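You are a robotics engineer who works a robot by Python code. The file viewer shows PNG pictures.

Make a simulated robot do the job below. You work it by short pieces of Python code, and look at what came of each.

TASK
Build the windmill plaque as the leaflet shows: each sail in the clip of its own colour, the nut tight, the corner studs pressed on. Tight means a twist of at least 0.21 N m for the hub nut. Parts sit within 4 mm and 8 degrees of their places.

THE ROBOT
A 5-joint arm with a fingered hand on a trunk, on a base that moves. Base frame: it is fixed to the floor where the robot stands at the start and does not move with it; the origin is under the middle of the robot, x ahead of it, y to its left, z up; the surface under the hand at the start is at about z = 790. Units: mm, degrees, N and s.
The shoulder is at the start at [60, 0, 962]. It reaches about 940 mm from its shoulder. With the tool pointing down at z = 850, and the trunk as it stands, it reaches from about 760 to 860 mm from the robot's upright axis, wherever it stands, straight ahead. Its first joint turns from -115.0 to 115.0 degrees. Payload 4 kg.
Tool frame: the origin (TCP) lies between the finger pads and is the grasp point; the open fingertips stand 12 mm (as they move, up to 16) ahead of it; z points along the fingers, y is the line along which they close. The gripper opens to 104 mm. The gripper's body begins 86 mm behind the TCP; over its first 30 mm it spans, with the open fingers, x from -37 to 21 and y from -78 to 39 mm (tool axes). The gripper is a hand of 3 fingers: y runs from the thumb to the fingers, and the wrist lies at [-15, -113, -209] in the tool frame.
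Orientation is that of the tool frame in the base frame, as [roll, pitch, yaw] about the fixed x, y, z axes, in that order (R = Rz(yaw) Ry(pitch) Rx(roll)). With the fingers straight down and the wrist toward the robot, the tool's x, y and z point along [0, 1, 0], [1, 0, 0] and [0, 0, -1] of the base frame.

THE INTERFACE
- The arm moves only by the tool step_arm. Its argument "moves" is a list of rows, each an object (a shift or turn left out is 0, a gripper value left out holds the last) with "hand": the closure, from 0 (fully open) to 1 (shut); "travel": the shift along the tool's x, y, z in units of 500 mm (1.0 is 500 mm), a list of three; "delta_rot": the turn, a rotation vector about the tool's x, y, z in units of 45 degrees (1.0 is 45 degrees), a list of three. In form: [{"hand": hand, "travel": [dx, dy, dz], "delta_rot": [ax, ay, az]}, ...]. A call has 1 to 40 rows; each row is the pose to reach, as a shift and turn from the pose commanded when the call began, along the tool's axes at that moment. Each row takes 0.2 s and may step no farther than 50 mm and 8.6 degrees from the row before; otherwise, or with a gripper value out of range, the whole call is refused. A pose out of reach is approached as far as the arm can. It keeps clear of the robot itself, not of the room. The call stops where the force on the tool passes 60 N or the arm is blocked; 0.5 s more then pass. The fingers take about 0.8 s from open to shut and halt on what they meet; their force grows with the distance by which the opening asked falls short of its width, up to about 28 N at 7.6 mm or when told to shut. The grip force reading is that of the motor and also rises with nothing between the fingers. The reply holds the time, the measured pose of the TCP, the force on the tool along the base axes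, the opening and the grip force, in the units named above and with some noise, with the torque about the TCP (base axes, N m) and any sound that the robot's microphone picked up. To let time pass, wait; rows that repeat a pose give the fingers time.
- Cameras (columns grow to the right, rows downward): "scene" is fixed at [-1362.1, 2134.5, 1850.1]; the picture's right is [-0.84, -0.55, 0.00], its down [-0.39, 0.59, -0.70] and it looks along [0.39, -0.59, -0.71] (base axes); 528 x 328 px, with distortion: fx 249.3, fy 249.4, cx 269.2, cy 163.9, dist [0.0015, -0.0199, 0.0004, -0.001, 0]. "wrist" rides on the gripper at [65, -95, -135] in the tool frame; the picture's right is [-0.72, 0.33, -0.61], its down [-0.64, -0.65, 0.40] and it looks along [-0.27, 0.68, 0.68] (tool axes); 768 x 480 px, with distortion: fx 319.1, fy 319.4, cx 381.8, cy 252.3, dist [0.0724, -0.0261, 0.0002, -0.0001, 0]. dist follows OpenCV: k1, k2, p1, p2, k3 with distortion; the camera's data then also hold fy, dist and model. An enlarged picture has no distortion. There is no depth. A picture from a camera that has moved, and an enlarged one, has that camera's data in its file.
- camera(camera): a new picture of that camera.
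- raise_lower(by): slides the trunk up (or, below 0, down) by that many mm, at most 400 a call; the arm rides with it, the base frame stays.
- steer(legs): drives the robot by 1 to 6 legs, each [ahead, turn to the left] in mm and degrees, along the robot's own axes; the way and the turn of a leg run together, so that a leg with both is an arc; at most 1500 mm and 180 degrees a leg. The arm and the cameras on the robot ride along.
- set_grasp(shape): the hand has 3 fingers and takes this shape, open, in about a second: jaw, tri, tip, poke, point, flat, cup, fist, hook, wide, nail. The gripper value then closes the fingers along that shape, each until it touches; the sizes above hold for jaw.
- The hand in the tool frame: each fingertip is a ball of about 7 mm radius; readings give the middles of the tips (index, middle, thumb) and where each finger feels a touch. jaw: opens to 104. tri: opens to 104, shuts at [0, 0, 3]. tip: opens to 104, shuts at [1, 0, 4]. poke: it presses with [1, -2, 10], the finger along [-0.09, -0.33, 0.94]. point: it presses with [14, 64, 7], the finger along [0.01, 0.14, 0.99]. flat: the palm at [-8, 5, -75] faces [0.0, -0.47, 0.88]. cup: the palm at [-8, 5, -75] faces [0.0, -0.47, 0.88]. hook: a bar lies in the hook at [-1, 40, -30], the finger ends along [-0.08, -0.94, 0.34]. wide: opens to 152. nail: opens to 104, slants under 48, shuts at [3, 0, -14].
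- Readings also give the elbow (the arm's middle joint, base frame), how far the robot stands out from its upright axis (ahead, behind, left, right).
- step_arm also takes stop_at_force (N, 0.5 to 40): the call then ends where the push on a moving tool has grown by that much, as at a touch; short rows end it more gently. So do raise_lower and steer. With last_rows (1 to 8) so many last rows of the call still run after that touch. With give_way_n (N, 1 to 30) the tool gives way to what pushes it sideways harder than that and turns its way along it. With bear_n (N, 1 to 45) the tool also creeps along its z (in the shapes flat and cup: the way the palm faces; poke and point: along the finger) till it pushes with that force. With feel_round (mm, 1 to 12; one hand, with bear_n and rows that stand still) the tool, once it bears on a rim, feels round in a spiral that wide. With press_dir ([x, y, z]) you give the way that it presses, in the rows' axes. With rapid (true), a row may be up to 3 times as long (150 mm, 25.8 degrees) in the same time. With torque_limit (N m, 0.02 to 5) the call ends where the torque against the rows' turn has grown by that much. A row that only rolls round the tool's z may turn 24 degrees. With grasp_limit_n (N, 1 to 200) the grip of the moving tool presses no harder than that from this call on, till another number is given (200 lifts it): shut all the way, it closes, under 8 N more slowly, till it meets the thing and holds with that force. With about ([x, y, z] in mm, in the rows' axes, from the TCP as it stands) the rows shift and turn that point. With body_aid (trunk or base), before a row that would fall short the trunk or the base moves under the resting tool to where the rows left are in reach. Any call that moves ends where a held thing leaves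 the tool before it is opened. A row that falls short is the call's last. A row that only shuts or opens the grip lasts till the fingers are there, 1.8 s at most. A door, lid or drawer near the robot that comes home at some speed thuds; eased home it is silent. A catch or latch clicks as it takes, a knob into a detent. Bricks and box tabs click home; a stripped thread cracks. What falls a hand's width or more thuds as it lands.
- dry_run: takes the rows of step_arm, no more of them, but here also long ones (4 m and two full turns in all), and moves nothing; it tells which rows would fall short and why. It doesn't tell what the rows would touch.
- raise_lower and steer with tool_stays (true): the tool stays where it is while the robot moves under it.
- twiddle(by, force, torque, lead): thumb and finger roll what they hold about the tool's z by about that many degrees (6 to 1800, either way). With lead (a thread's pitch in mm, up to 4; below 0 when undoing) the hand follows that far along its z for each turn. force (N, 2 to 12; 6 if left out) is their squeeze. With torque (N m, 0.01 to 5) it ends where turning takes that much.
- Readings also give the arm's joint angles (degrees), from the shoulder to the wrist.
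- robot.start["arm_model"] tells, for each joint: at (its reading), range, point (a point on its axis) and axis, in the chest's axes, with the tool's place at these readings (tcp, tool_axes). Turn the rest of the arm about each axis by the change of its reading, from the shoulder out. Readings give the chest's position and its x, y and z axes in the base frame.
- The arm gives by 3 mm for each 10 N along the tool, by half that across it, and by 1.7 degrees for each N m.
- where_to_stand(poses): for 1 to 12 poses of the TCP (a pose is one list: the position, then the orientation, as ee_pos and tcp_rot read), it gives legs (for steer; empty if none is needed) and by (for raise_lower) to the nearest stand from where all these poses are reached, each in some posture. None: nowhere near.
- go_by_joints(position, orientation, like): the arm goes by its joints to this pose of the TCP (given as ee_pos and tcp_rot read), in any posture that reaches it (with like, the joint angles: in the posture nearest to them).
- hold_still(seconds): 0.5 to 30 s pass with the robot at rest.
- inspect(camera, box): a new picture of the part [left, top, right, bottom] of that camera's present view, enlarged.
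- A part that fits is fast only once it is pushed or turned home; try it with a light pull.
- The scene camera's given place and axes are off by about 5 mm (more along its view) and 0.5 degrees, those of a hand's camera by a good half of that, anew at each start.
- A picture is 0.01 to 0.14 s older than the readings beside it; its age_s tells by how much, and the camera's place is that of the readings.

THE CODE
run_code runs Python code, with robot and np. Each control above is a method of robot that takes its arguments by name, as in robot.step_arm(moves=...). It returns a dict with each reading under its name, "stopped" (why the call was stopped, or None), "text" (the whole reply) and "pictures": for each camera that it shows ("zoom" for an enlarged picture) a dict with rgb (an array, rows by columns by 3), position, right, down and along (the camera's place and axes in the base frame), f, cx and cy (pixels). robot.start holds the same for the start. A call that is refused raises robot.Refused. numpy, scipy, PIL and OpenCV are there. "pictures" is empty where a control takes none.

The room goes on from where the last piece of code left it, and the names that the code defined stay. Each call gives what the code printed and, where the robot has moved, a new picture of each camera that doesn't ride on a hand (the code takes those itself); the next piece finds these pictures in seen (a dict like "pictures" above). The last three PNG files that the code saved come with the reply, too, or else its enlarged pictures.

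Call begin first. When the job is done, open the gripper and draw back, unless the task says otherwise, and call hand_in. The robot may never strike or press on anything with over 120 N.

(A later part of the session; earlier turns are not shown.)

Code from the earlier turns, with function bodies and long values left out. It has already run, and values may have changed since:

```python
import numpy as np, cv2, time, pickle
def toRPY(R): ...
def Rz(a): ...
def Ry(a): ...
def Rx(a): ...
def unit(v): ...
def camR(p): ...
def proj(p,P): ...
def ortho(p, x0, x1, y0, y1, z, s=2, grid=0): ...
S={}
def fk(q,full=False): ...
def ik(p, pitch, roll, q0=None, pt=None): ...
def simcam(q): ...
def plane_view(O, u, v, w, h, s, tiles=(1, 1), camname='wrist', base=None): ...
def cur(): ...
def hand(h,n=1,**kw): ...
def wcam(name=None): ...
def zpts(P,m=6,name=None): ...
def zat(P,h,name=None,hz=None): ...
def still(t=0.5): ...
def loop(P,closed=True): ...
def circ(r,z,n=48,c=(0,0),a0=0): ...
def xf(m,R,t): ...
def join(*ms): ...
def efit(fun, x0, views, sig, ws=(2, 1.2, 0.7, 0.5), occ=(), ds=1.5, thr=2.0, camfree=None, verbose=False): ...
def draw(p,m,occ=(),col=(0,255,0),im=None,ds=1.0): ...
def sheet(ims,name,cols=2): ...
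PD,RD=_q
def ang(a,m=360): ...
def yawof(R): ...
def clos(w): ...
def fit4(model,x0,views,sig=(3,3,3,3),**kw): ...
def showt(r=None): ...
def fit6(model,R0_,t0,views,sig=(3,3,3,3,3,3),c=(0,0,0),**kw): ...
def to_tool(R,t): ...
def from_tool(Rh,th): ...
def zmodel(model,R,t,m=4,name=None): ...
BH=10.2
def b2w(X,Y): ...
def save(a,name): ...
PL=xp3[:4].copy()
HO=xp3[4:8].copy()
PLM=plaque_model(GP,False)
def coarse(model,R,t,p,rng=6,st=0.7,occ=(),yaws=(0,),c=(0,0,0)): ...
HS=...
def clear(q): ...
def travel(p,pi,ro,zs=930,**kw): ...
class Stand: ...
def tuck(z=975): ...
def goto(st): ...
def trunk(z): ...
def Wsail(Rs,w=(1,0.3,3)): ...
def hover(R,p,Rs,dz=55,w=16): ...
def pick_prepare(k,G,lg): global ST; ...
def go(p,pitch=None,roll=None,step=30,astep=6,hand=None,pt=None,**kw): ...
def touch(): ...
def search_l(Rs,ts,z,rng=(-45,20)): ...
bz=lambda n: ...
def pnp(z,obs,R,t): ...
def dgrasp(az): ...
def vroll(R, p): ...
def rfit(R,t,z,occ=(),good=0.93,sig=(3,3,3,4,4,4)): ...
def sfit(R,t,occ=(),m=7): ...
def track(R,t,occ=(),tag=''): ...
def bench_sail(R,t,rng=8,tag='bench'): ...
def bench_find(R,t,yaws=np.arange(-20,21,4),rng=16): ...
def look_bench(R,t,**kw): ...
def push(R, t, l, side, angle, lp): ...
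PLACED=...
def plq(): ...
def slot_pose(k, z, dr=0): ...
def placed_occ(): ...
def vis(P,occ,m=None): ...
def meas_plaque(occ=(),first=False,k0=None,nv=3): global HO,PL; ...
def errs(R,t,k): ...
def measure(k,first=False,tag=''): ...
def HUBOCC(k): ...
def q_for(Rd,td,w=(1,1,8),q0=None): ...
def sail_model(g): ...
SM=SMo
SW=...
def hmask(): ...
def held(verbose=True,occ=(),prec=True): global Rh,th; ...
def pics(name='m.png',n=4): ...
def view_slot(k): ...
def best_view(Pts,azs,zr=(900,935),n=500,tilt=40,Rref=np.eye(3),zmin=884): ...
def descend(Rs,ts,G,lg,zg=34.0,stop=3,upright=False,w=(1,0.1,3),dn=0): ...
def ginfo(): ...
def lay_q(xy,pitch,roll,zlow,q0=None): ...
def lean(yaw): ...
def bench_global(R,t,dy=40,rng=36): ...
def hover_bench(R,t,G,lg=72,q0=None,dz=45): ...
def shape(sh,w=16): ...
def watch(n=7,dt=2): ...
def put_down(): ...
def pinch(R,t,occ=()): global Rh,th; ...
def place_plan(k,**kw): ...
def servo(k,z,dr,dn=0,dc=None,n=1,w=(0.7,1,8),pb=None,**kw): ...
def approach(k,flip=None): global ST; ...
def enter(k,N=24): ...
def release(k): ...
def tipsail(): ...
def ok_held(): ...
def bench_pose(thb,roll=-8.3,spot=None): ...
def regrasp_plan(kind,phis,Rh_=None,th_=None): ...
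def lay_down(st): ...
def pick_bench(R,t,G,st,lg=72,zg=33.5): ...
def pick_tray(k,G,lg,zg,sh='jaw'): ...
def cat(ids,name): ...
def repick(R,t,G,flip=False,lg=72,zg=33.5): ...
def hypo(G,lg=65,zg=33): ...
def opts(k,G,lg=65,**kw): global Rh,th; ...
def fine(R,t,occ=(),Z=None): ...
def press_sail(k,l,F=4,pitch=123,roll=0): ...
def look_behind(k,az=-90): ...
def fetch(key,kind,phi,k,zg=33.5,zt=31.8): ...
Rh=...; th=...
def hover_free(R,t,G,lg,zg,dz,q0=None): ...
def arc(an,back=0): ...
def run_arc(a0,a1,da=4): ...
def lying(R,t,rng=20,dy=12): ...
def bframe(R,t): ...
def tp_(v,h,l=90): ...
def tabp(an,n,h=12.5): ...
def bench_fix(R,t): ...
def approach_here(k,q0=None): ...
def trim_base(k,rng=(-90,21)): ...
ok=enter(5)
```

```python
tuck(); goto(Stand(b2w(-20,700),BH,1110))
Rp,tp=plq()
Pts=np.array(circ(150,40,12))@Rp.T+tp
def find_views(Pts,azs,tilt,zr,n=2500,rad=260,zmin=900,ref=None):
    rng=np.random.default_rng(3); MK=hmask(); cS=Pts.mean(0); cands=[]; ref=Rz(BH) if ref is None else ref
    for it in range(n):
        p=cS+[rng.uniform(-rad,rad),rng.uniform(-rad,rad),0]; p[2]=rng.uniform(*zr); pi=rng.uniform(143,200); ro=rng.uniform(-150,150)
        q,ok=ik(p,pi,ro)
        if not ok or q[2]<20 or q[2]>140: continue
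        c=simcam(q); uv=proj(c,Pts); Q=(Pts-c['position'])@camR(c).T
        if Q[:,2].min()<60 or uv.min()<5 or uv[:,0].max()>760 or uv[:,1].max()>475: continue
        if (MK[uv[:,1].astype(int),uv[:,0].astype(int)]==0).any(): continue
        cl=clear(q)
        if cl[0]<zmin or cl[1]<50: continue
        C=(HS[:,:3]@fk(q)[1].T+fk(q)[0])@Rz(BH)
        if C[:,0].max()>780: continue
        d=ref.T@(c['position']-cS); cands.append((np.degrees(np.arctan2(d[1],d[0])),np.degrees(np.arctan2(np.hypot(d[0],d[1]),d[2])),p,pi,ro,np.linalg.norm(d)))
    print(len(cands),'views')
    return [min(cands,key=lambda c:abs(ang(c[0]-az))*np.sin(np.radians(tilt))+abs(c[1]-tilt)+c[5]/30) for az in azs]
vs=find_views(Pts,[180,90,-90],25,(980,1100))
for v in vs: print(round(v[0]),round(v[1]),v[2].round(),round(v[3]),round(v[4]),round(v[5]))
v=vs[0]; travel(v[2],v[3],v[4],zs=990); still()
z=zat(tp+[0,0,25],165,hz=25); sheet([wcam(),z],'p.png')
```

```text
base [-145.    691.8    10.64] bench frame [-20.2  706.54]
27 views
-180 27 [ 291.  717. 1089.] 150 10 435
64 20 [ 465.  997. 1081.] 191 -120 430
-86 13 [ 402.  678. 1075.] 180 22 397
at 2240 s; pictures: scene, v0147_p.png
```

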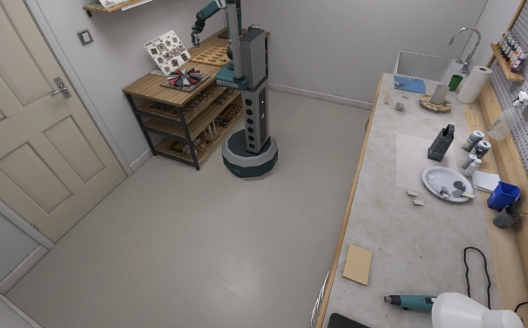

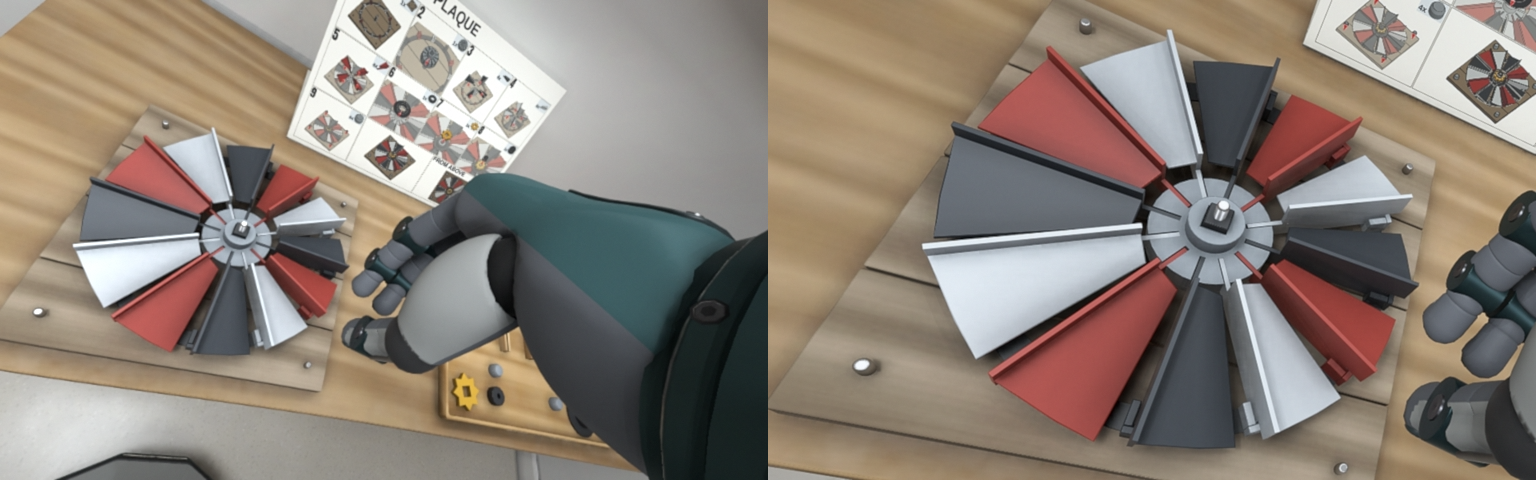

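```python
def grab_all():
    i=meas_plaque(first=False,nv=5); Rp,tp=plq(); m=hmask(); out={}
    for k,(R,t) in PLACED.items():
        z=zmodel(SM,Rp@R,Rp@t+tp,m=3)
        o=dict(z); o['position']=Rp.T@(z['position']-tp); o['right'],o['down'],o['along']=camR(z)@Rp; out[k]=o
    print(PL,HO,i['in']); return out
GA=[]
for v in vs:
    travel(v[2],v[3],v[4],zs=990); still(); GA.append(grab_all())
def seat_fit(k,views):
    occ=join(PLM,xf(HUBOCC(k),np.eye(3),np.zeros(3)))['V']+sum([xf(SM,*PLACED[j])['V'] for j in PLACED if j!=k],[])
    def f(x): return xf(SW,Rz(30*k)@Ry(np.degrees((x[1]-x[2])/112))@Rx(x[3]),Rz(30*k)@[22.3+x[0],-0.4+x[4],x[1]])
    x,i=efit(f,[0,7.3,7.3,-3.2,0],views,[1,2,2,1.5,0.5],occ=occ,ws=(2.5,1.5,0.8,0.5,0.4),ds=1.5)
    return x,i
for k in range(12):
    x,i=seat_fit(k,[g[k] for g in GA]); print(k,'dr %.1f zt %.1f zc %.1f roll %.1f dn %.1f'%tuple(x),i['in'])
sheet([zat(plq()[1]+[0,0,24],55,hz=15),wcam()],'p.png')
```

```text
[418.49 816.67 812.9   10.56] [ 0.44  0.4  -0.46  0.14] 0.81
[418.79 816.68 811.43  10.49] [ 0.03  0.28 -0.46  0.13] 0.85
[420.27 815.35 812.43  10.38] [-0.01  0.69 -0.46  0.21] 0.77
0 dr -0.4 zt 8.7 zc 8.5 roll -3.5 dn 0.4 0.79
1 dr -0.3 zt 8.9 zc 8.7 roll -3.5 dn 0.4 0.92
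2 dr 0.2 zt 8.9 zc 8.7 roll -3.6 dn 0.2 0.85
3 dr -1.3 zt 8.4 zc 8.2 roll -3.4 dn -0.1 0.79
4 dr -1.3 zt 8.3 zc 7.9 roll -3.7 dn -0.4 0.91
5 dr -0.6 zt 9.2 zc 6.3 roll -3.4 dn -0.4 0.73
6 dr -1.0 zt 8.1 zc 8.5 roll -3.3 dn -0.3 0.62
7 dr -1.6 zt 8.0 zc 8.5 roll -3.4 dn -0.4 0.86
8 dr -1.0 zt 8.3 zc 8.2 roll -3.4 dn -0.2 0.89
9 dr -0.8 zt 8.1 zc 8.0 roll -3.3 dn 0.2 0.9
10 dr 0.4 zt 8.1 zc 8.0 roll -3.3 dn 0.3 0.91
11 dr -1.1 zt 8.4 zc 8.3 roll -3.1 dn 0.4 0.83
at 2254 s; pictures: scene, v0148_p.png
```

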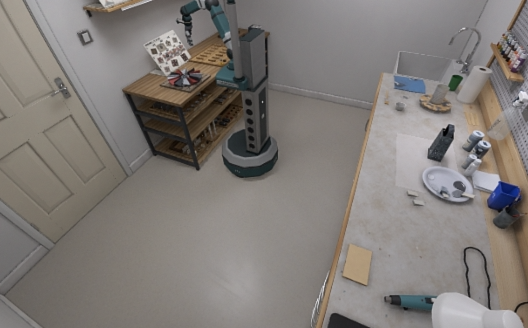

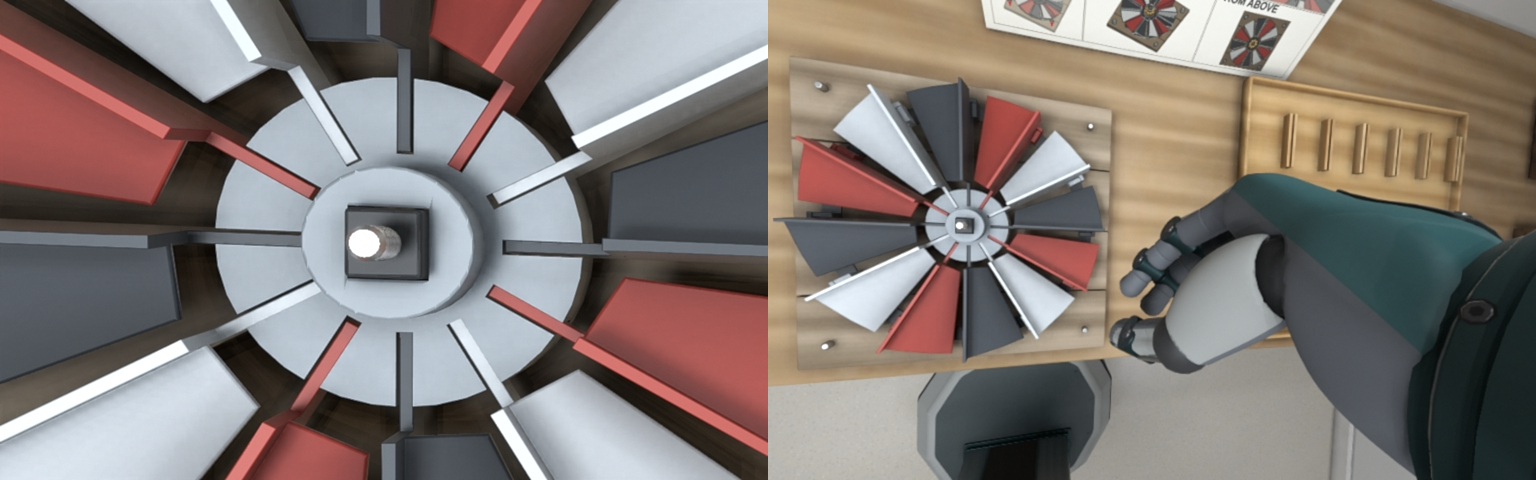

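```python
P=np.r_[b2w(560,520),1000]; go(P,150,-20,step=45,astep=8); still(); w=wcam()
sheet([w],'w.png'); print(clear(S['q']))
```

```text
(np.float64(979.0084070718586), np.float64(257.9432040255794))
at 2256 s; pictures: scene, v0149_w.png
```

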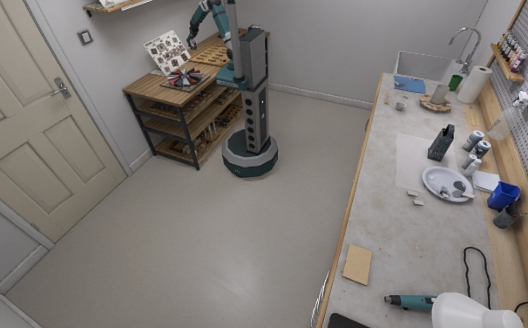

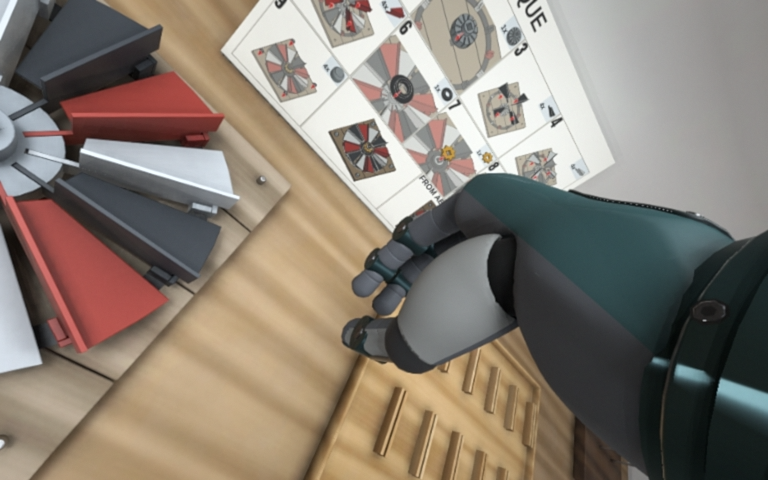

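```python
go(np.r_[b2w(600,370),985],150,-25,step=45,astep=8); still(); w=wcam()
n_=unit([-0.84,0,0.54]); upv=Rz(BH)@unit([0.54,0,0.84]); rv_=Rz(BH)@[0,-1,0]; O=np.r_[b2w(785,725),800]+upv*215
im=plane_view(O,rv_,-upv,440,225,3.4,tiles=(4,2)); save(im,'leaf.png'); sheet([w],'w.png')
```

```text
at 2258 s; pictures: scene, v0150_leaf.png, v0151_w.png
```

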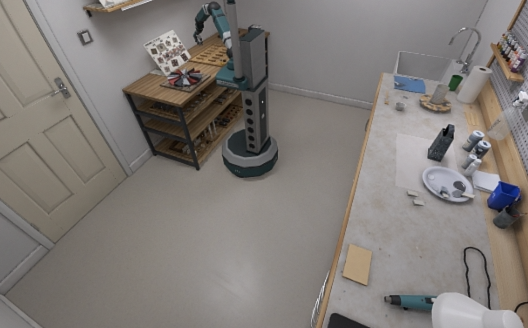

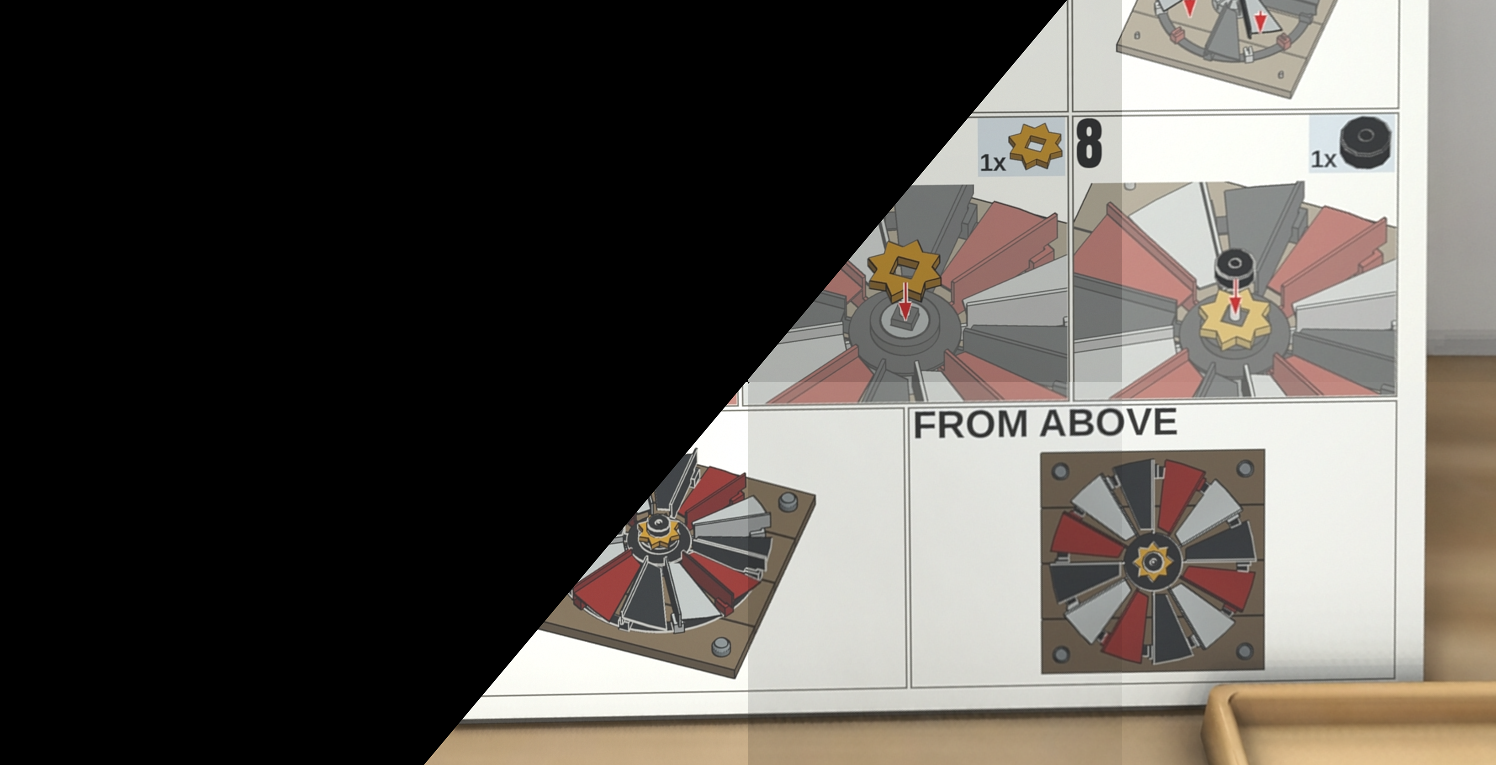

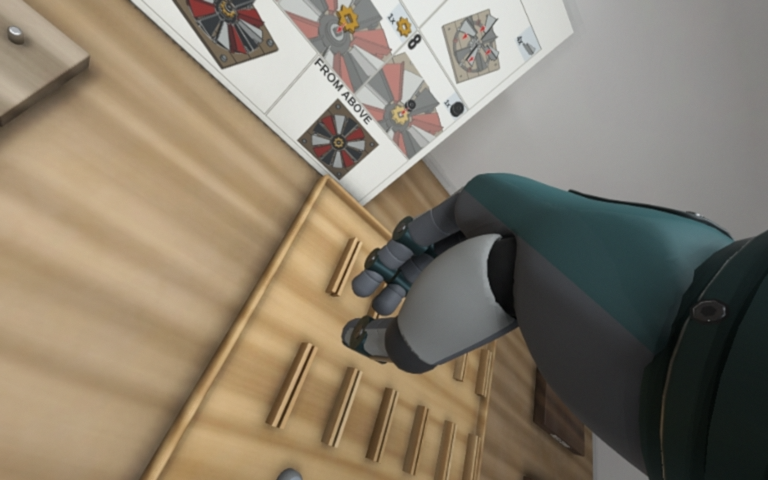

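```python
tuck(); goto(Stand(b2w(-90,130),BH,1110))
Pts=np.array([[385,400,800],[360,380,800],[445,323,800],[453,85,800],[500,20,800],[420,0,800],[400,85,800]],float)
vs=find_views(Pts,[180,90,-90],25,(960,1080),n=3000)
for v in vs: print(round(v[0]),round(v[1]),v[2].round(),round(v[3]),round(v[4]),round(v[5]))
v=vs[0]; travel(v[2],v[3],v[4],zs=990); still(); w=wcam()
z=zpts(np.r_[Pts+40,Pts-[40,40,0]]); save(ortho(z,330,560,-50,450,803,s=3,grid=50),'o.png'); sheet([w,z],'p.png')
```

```text
base [-111.5   107.      9.29] bench frame [-90.79 125.05]
184 views
180 22 [411. 170. 978.] 162 -82 340
87 26 [ 326.  318. 1000.] 187 80 396
-87 23 [536.  78. 986.] 171 -129 372
at 2277 s; pictures: scene, v0152_o.png, v0153_p.png
```

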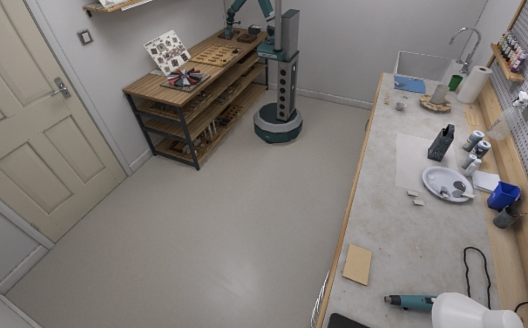

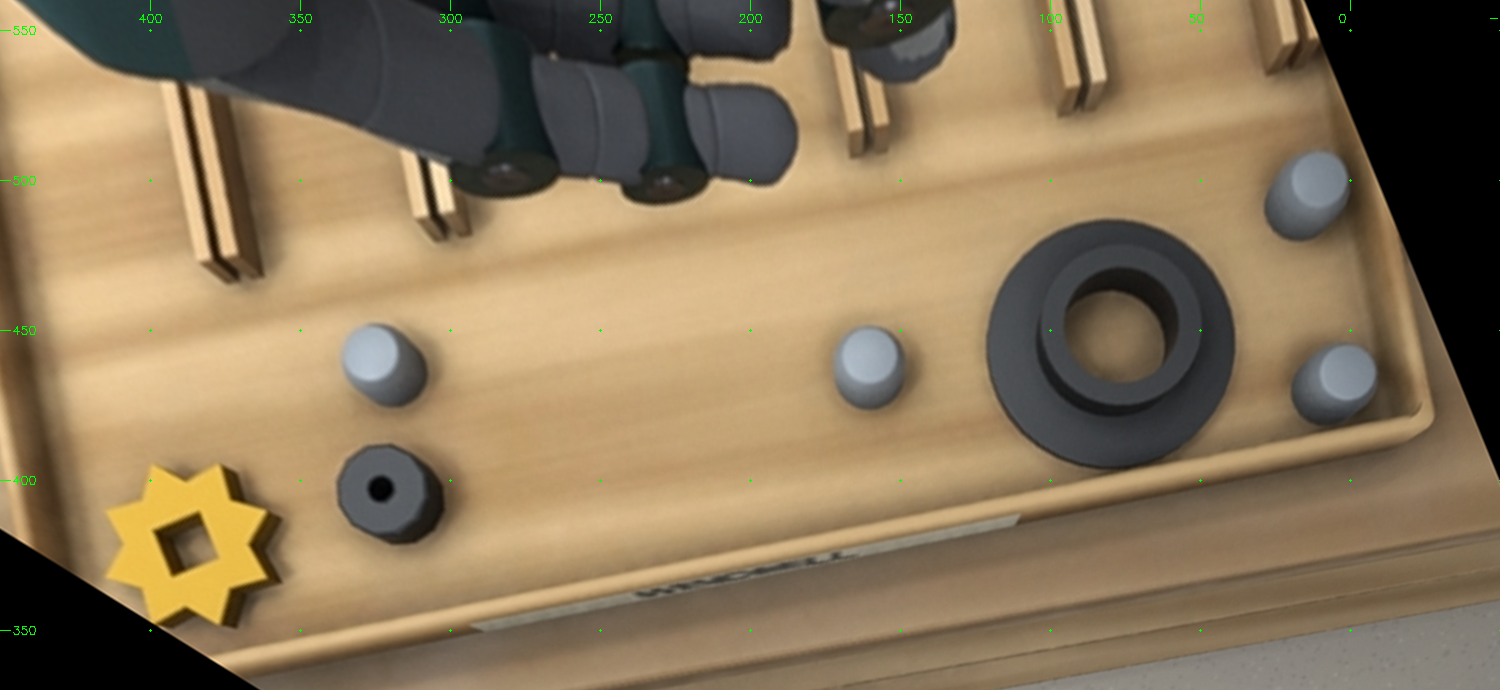

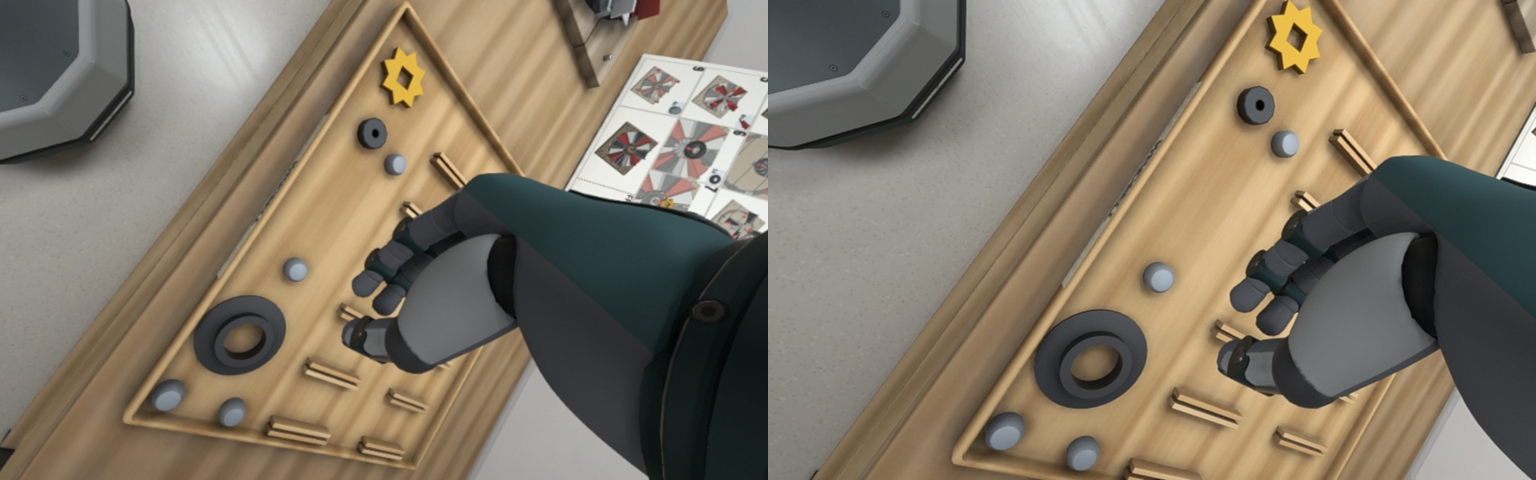

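```python
ZF=796.3
PARTS={'star':(379,386,32),'nut':(395,319,20),'S0':(437,319,17),'S1':(436,160,17),'S2':(492,16,17),'S3':(430,7,17),'cap':(446,80,45)}
PV_={k:[] for k in PARTS}
for n,v in enumerate(vs):
    travel(v[2],v[3],v[4],zs=990); still(); m=hmask()
    for k,(x,y,r) in PARTS.items():
        z=zat([x,y,ZF+9],r,hz=11)
        if z is not None: z['mask']=m; z['grp']=n; PV_[k].append(z)
def small(z,s=0.5): return cv2.resize(z['rgb'] if isinstance(z,dict) else z,None,fx=s,fy=s,interpolation=cv2.INTER_AREA)
def grid(ims,cols):
    h=max(i.shape[0] for i in ims); w=max(i.shape[1] for i in ims); out=np.zeros((h*((len(ims)+cols-1)//cols),w*cols,3),np.uint8)
    for k,i in enumerate(ims): out[k//cols*h:k//cols*h+i.shape[0],k%cols*w:k%cols*w+i.shape[1]]=i
    return out
save(grid([small(z,0.66) for k in ('cap','star','nut') for z in PV_[k]],3),'a.png'); save(grid([small(z,0.66) for k in ('S0','S1','S3') for z in PV_[k]],3),'b.png')
```

```text
at 2293 s; pictures: scene, v0154_a.png, v0155_b.png
```

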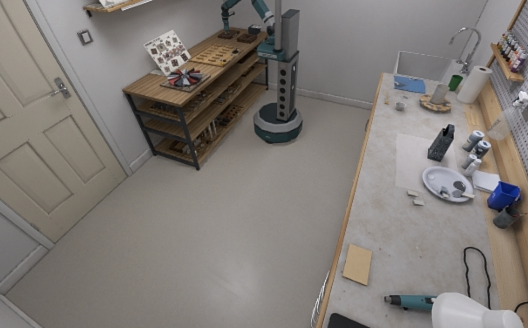

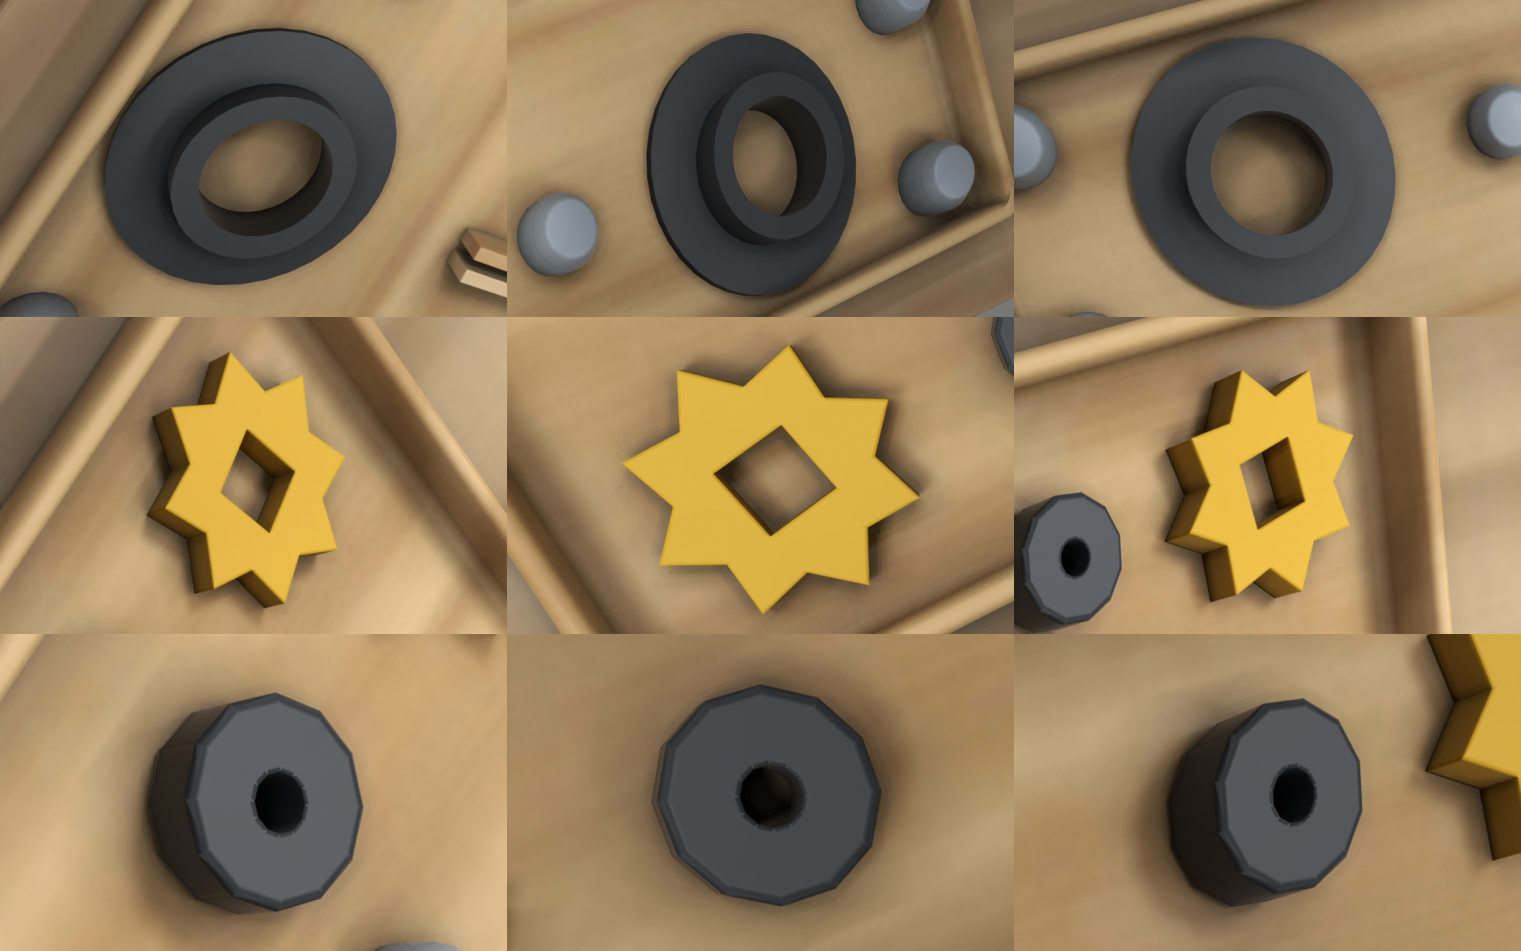

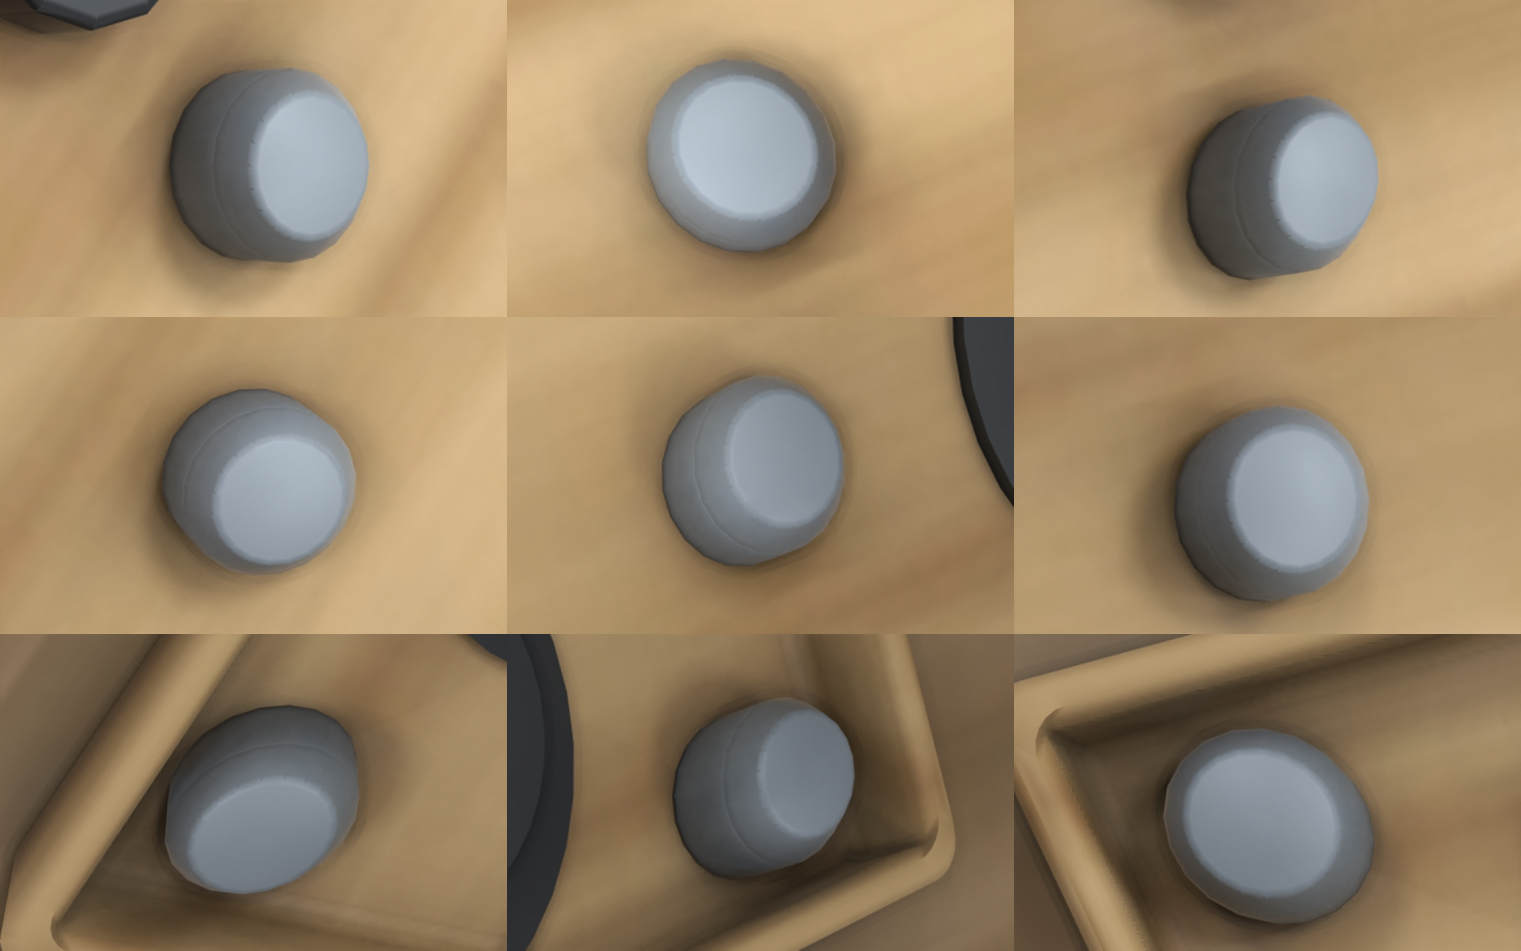

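```python
def ringV(r0,r1,z0,z1,n=16):
    a=np.arange(n+1)*2*np.pi/n; r0=r0/np.cos(np.pi/n)
    return [np.array([[r*np.cos(b),r*np.sin(b),z] for r in (r0,r1) for b in (a[k]-0.03,a[k+1]+0.03) for z in (z0,z1)]) for k in range(n)]
def cap_model(g):
    R,hf,Rb,hb,Ri=g
    return {'E':np.array(loop(circ(R,0,48))+loop(circ(R,hf,48))+loop(circ(Rb,hf,40))+loop(circ(Rb,hb,40))+loop(circ(Ri,hb,36))+loop(circ(Ri,0,36))),'V':ringV(Ri,R,0,hf)+ringV(Ri,Rb,hf-1,hb)}
def star_model(g):
    Ro,Ri,h,a=g; P=[[(Ro if k%2==0 else Ri)*np.cos(k*np.pi/8),(Ro if k%2==0 else Ri)*np.sin(k*np.pi/8)] for k in range(16)]; Q=[[a,a],[-a,a],[-a,-a],[a,-a]]
    E=[]
    for L in (P,Q):
        E+=loop([p+[h] for p in L])+loop([p+[0] for p in L])+[(np.array(p+[0.]),np.array(p+[h])) for p in L]
    V=[np.array([p+[z] for p in (P[k-1],P[k],P[k+1],[13*P[k][0]/Ro,13*P[k][1]/Ro]) for z in (0,h)]) for k in range(0,16,2)]
    V+=[np.array([[x,y,z] for x,y in ((a,-a),(a,a),(13.6,13.6),(19,7.5),(19,-7.5),(13.6,-13.6)) for z in (0,h)])@Rz(90*k).T for k in range(4)]
    return {'E':np.array(E,float),'V':V}
def nut_model(g):
    R,h,c,r=g
    E=loop(circ(R,c,12))+loop(circ(R,h-c,12))+loop(circ(R-c,h,12))+loop(circ(r,h,16))
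    return {'E':np.array(E,float),'V':[np.array(circ(R,c,12)+circ(R,h-c,12)+circ(R-c,h,12)+circ(R-c,0,12))]}
def stud_model(g):
    R,h1,rt,h=g
    return {'E':np.array(loop(circ(R,0.3,24))+loop(circ(R,h1,24))+loop(circ(rt,h,24))),'V':[np.array(circ(R,0,24)+circ(R,h1,24)+circ(rt,h,24))]}
def gfit(mf,g0,x0,views,gs,ws=(3,2,1.2,0.8,0.5,0.4),ys=5):
    x,i=efit(lambda x: xf(mf(x[4:]),Rz(x[3]),x[:3]),np.r_[x0,g0],views,np.r_[3,3,0.7,ys,gs],ws=ws,ds=0.8,camfree=0.7)
    print(x,i['in'],i['med'],i['sd']); return x,i
xc,ic=gfit(cap_model,[41,3,26,16,19],[446,80,ZF,0],PV_['cap'],[2,1,2,3,2],ys=0.01)
best=None
for yw in (10,15,20,25):
    x,i=gfit(star_model,[29,21,8,8.4],[379,386,ZF,yw],PV_['star'],[2,2,2,1])
    if best is None or i['in']>best[1]['in']: best=(x,i)
xs,is_=best; best=None
for yw in (0,10,20):
    x,i=gfit(nut_model,[15.5,14,0.8,4.5],[395,319,ZF,yw],PV_['nut'],[2,3,0.2,1])
    if best is None or i['in']>best[1]['in']: best=(x,i)
xn,in_=best
xd,id_=gfit(stud_model,[12,11,8.7,17],[437,319,ZF,0],PV_['S0'],[1,2,1,3],ys=0.01)
ims=[]
for mf,x,i in [(cap_model,xc,ic),(star_model,xs,is_),(nut_model,xn,in_),(stud_model,xd,id_)]:
    ims+=[small(draw(v,xf(mf(x[4:]),Rz(x[3]),x[:3])),0.66) for v in i['views']]
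save(grid(ims,3),'a.png')
```

```text
[448.17  77.77 797.45  -0.    42.16   0.02  26.14  12.68  18.88] 0.9 0.036 [0.49 0.5  0.6  0.01 0.08 0.06 0.05 0.06 0.04]
[378.79 385.96 796.68  19.17  31.27  21.24   8.89   8.5 ] 0.59 0.072 [0.51 0.63 0.62 0.1  0.11 0.07 0.08 0.04]
[378.78 385.99 796.73  22.36  28.97  20.55   8.89   8.47] 0.97 0.024 [0.5  0.62 0.61 0.06 0.06 0.05 0.06 0.03]
[378.78 385.99 796.73  22.36  28.97  20.55   8.89   8.47] 0.97 0.024 [0.5  0.62 0.61 0.06 0.06 0.05 0.06 0.03]
[378.78 385.99 796.73  22.36  28.96  20.55   8.89   8.47] 0.97 0.024 [0.5  0.62 0.61 0.06 0.06 0.05 0.06 0.03]
[395.36 318.88 796.66 -10.79  15.53  12.71   0.05   4.41] 0.91 0.035 [0.5  0.56 0.62 0.48 0.04 0.14 0.04 0.07]
[395.35 318.85 796.65  18.94  15.54  12.68   0.05   4.39] 0.92 0.038 [0.5  0.56 0.62 0.48 0.04 0.14 0.04 0.07]
[395.36 318.89 796.66  19.09  15.53  12.73   0.05   4.39] 0.92 0.036 [0.5  0.56 0.62 0.48 0.04 0.14 0.04 0.07]
[439.13 321.57 796.56   0.    11.97   0.42   9.3   14.91] 0.85 0.048 [0.52 0.58 0.62 0.01 0.05 0.17 0.04 0.18]
at 2293 s; pictures: v0156_a.png
```

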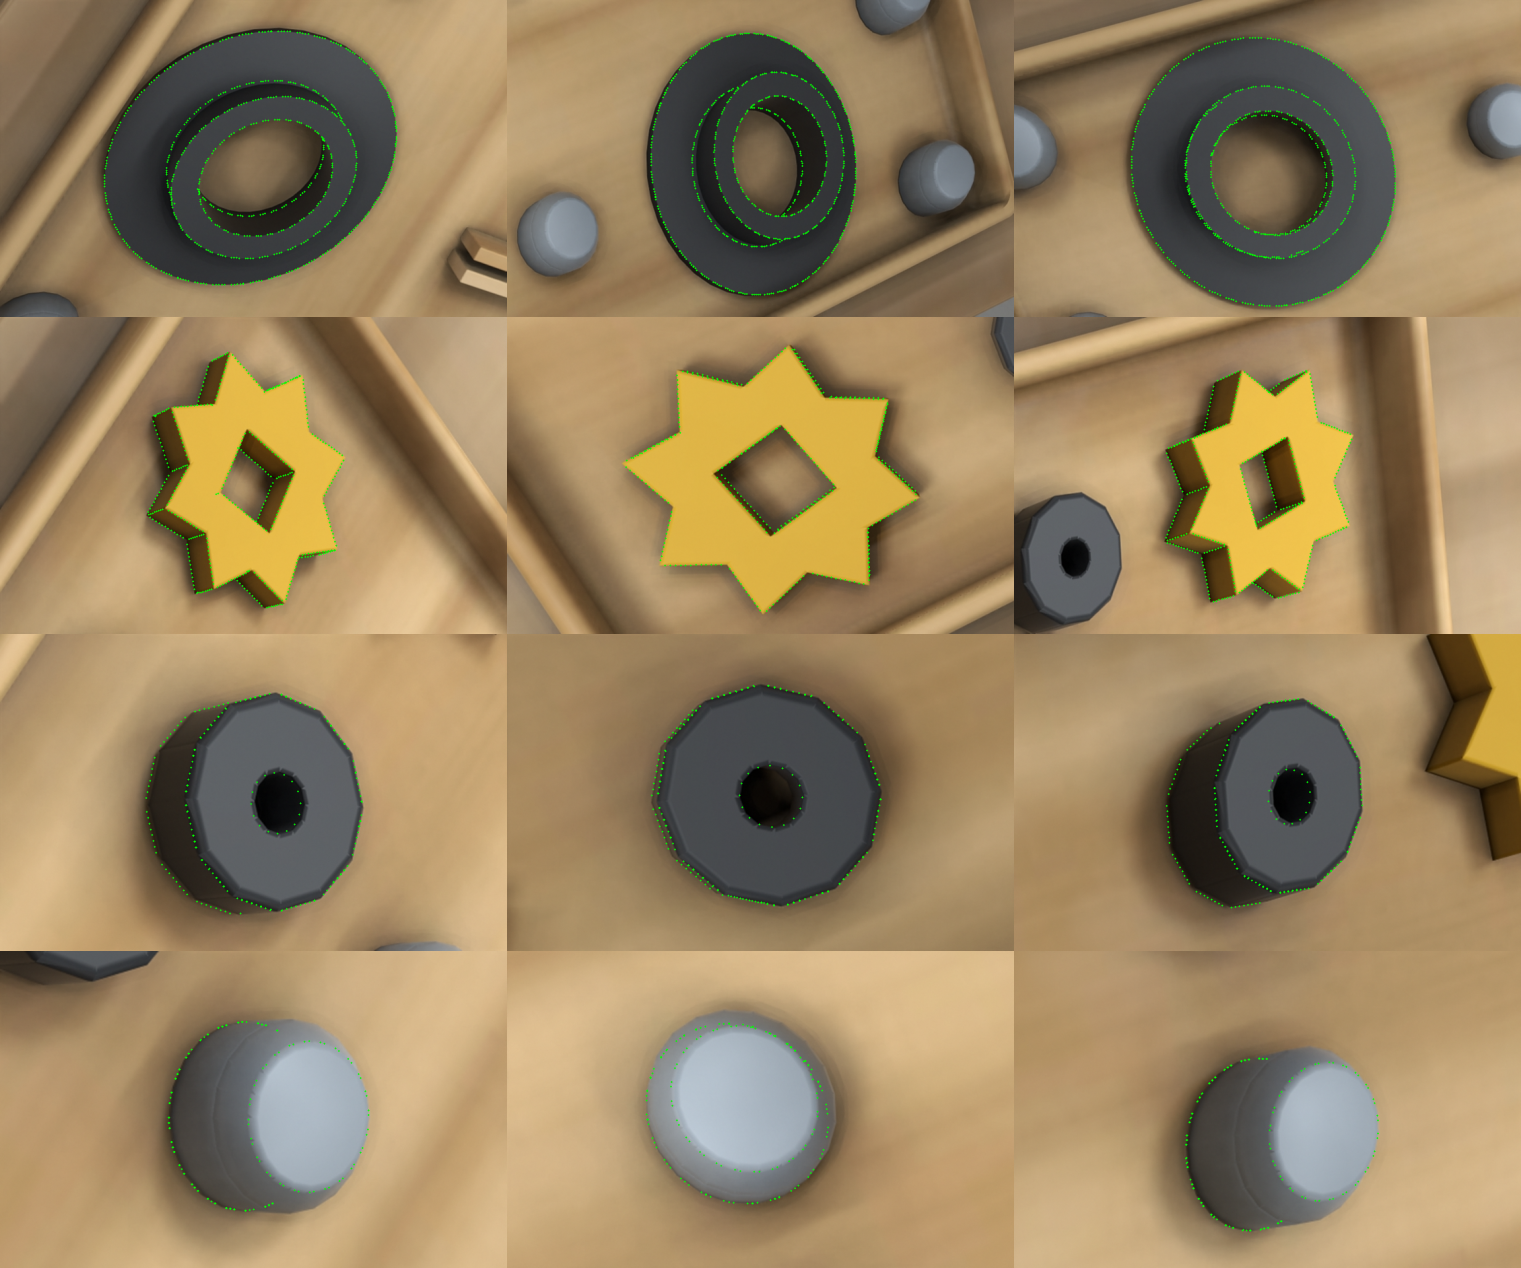

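```python
xc,ic=gfit(cap_model,[42,3,26.1,15.7,18.9],[448.2,77.8,794.5,0],PV_['cap'],[0.3,0.3,0.3,0.5,0.3],ws=(0.8,0.6,0.5,0.4),ys=0.01)
xd,id_=gfit(stud_model,[12,10.5,9.3,15],[439.1,321.6,796.5,0],PV_['S0'],[0.3,1,0.5,1],ws=(1,0.8,0.5,0.4),ys=0.01)
ims=[]
for mf,x,i in [(cap_model,xc,ic),(stud_model,xd,id_)]:
    ims+=[draw(v,xf(mf(x[4:]),Rz(x[3]),x[:3]),ds=2) for v in i['views'][:2]]
sheet(ims,'a.png')
```

```text
[448.16  77.49 795.3    0.    42.14   2.74  26.12  15.39  18.86] 0.67 0.042 [0.49 0.51 0.59 0.01 0.08 0.07 0.05 0.07 0.04]
[439.18 321.69 796.7    0.    12.    10.77   9.3   14.77] 0.97 0.045 [0.52 0.58 0.62 0.01 0.04 0.18 0.04 0.16]
at 2293 s; pictures: v0157_a.png
```

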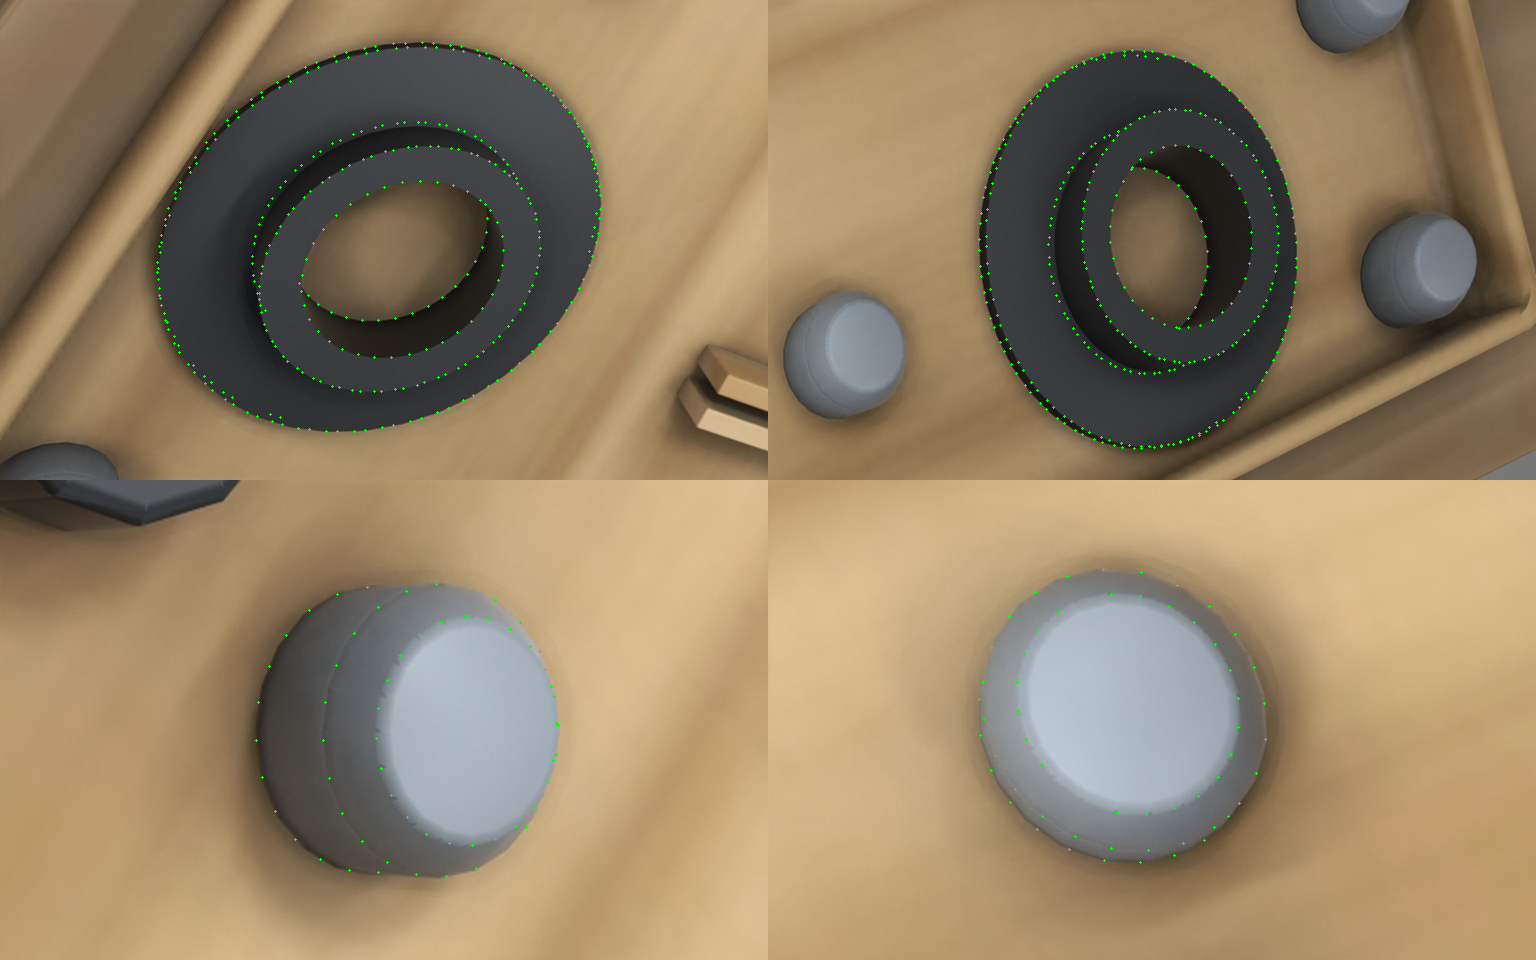

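```python
def cap_model(g):
    R,hf,Rb,hb,Ri=g
    return {'E':np.array(loop(circ(R,0,48))+loop(circ(R,hf,48))+loop(circ(Rb,hb,40))+loop(circ(Ri,hb,36))+loop(circ(Ri,0,36))),'V':ringV(Ri,R,0,hf)+ringV(Ri,Rb,hf-1,hb)}
CAPM=cap_model([42.1,2.9,26.1,15.6,18.86]); STARM=star_model([28.97,20.55,8.9,8.47]); NUTM=nut_model([15.54,12.7,0.05,4.4]); STUDM=stud_model([12,10.8,9.3,14.8])
def part_find(M,x0,occ=(),yaws=(0,),rng=5,ys=0.01,zs=1.0,tag='part'):
    R,t=Rz(x0[3]),np.array(x0[:3],float); z=zmodel(M,R,t,m=12)
    R,t,s=coarse(M,R,t,z,rng,yaws=yaws,occ=occ); z=zmodel(M,R,t,m=3)
    x,i=fit4(M,np.r_[t,yawof(R)],[z],sig=(2,2,zs,ys),ws=(1.2,0.8,0.5,0.35),ds=0.8,occ=occ)
    print(tag,x,i['in'],i['n']); return x,draw(z,xf(M,Rz(x[3]),x[:3]),occ,ds=1.5)
def part_held(M,occ=(),yaw=0.01,ws=(2,1.2,0.8,0.5,0.35),verbose=True,c=(0,0,8)):
    global Rh,th
    R,t=from_tool(Rh,th); z=zmodel(M,R,t,m=5); best=None
    for w_ in (ws[1:],ws):
        o=fit6(M,R,t,[z],sig=(1.5,1.5,1.5,3,3,yaw),c=c,ws=w_,ds=0.8,occ=occ)
        if best is None or o[2]['in']>best[2]['in']+0.01: best=o
    R2,t2,i=best; S['heldq']=i['in']; S['z']=z
    if verbose: print('held shift',t2-t,'rpy',toRPY(Rz(-yawof(R2))@R2)[:2],round(yawof(R2),1),'in',i['in'],i['n'],'w',S['r']['width'],S['r']['gripper_force'],'F',S['r']['contact_force'])
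    Rh,th=to_tool(R2,t2); return R2,t2,draw(z,xf(M,R2,t2),occ,ds=1.5)
tuck(); goto(Stand(b2w(-40,320),BH,1110))
XC=np.array([448.2,77.6,796.0,0]); hand(clos(64),2,grasp_limit_n=200)
travel(XC[:3]+[0,0,12+45],PD,0,zs=940); still(); showt()
XC,im=part_find(CAPM,XC); sheet([wcam(),im],'p.png')
```

```text
base [-90.7  312.5   12.06] bench frame [-33.93 323.62]
t 2311.5 pos [448.9, 78.0, 852.3] rot [-180.0, 0.0, 61.2] F [0.1, -0.2, 1.1] T [0.01, -0.03, 0.0] w 62.1 gf 0.1 q [40.9, 36.6, 116.3, -9.7, 0.0] base [-90.8, 312.1, 12.1] chestz 1109.5 STOP: None
    mean force: [0.44, 0.49, 0.4] | stops so far: 1
    tips [[8.7, 37.4, 3.9], [-8.1, 38.8, 3.8], [-0.6, -40.3, 3.5]]
part [449.04  77.63 794.75   0.  ] 0.96 688
at 2311 s; pictures: scene, v0158_p.png
```

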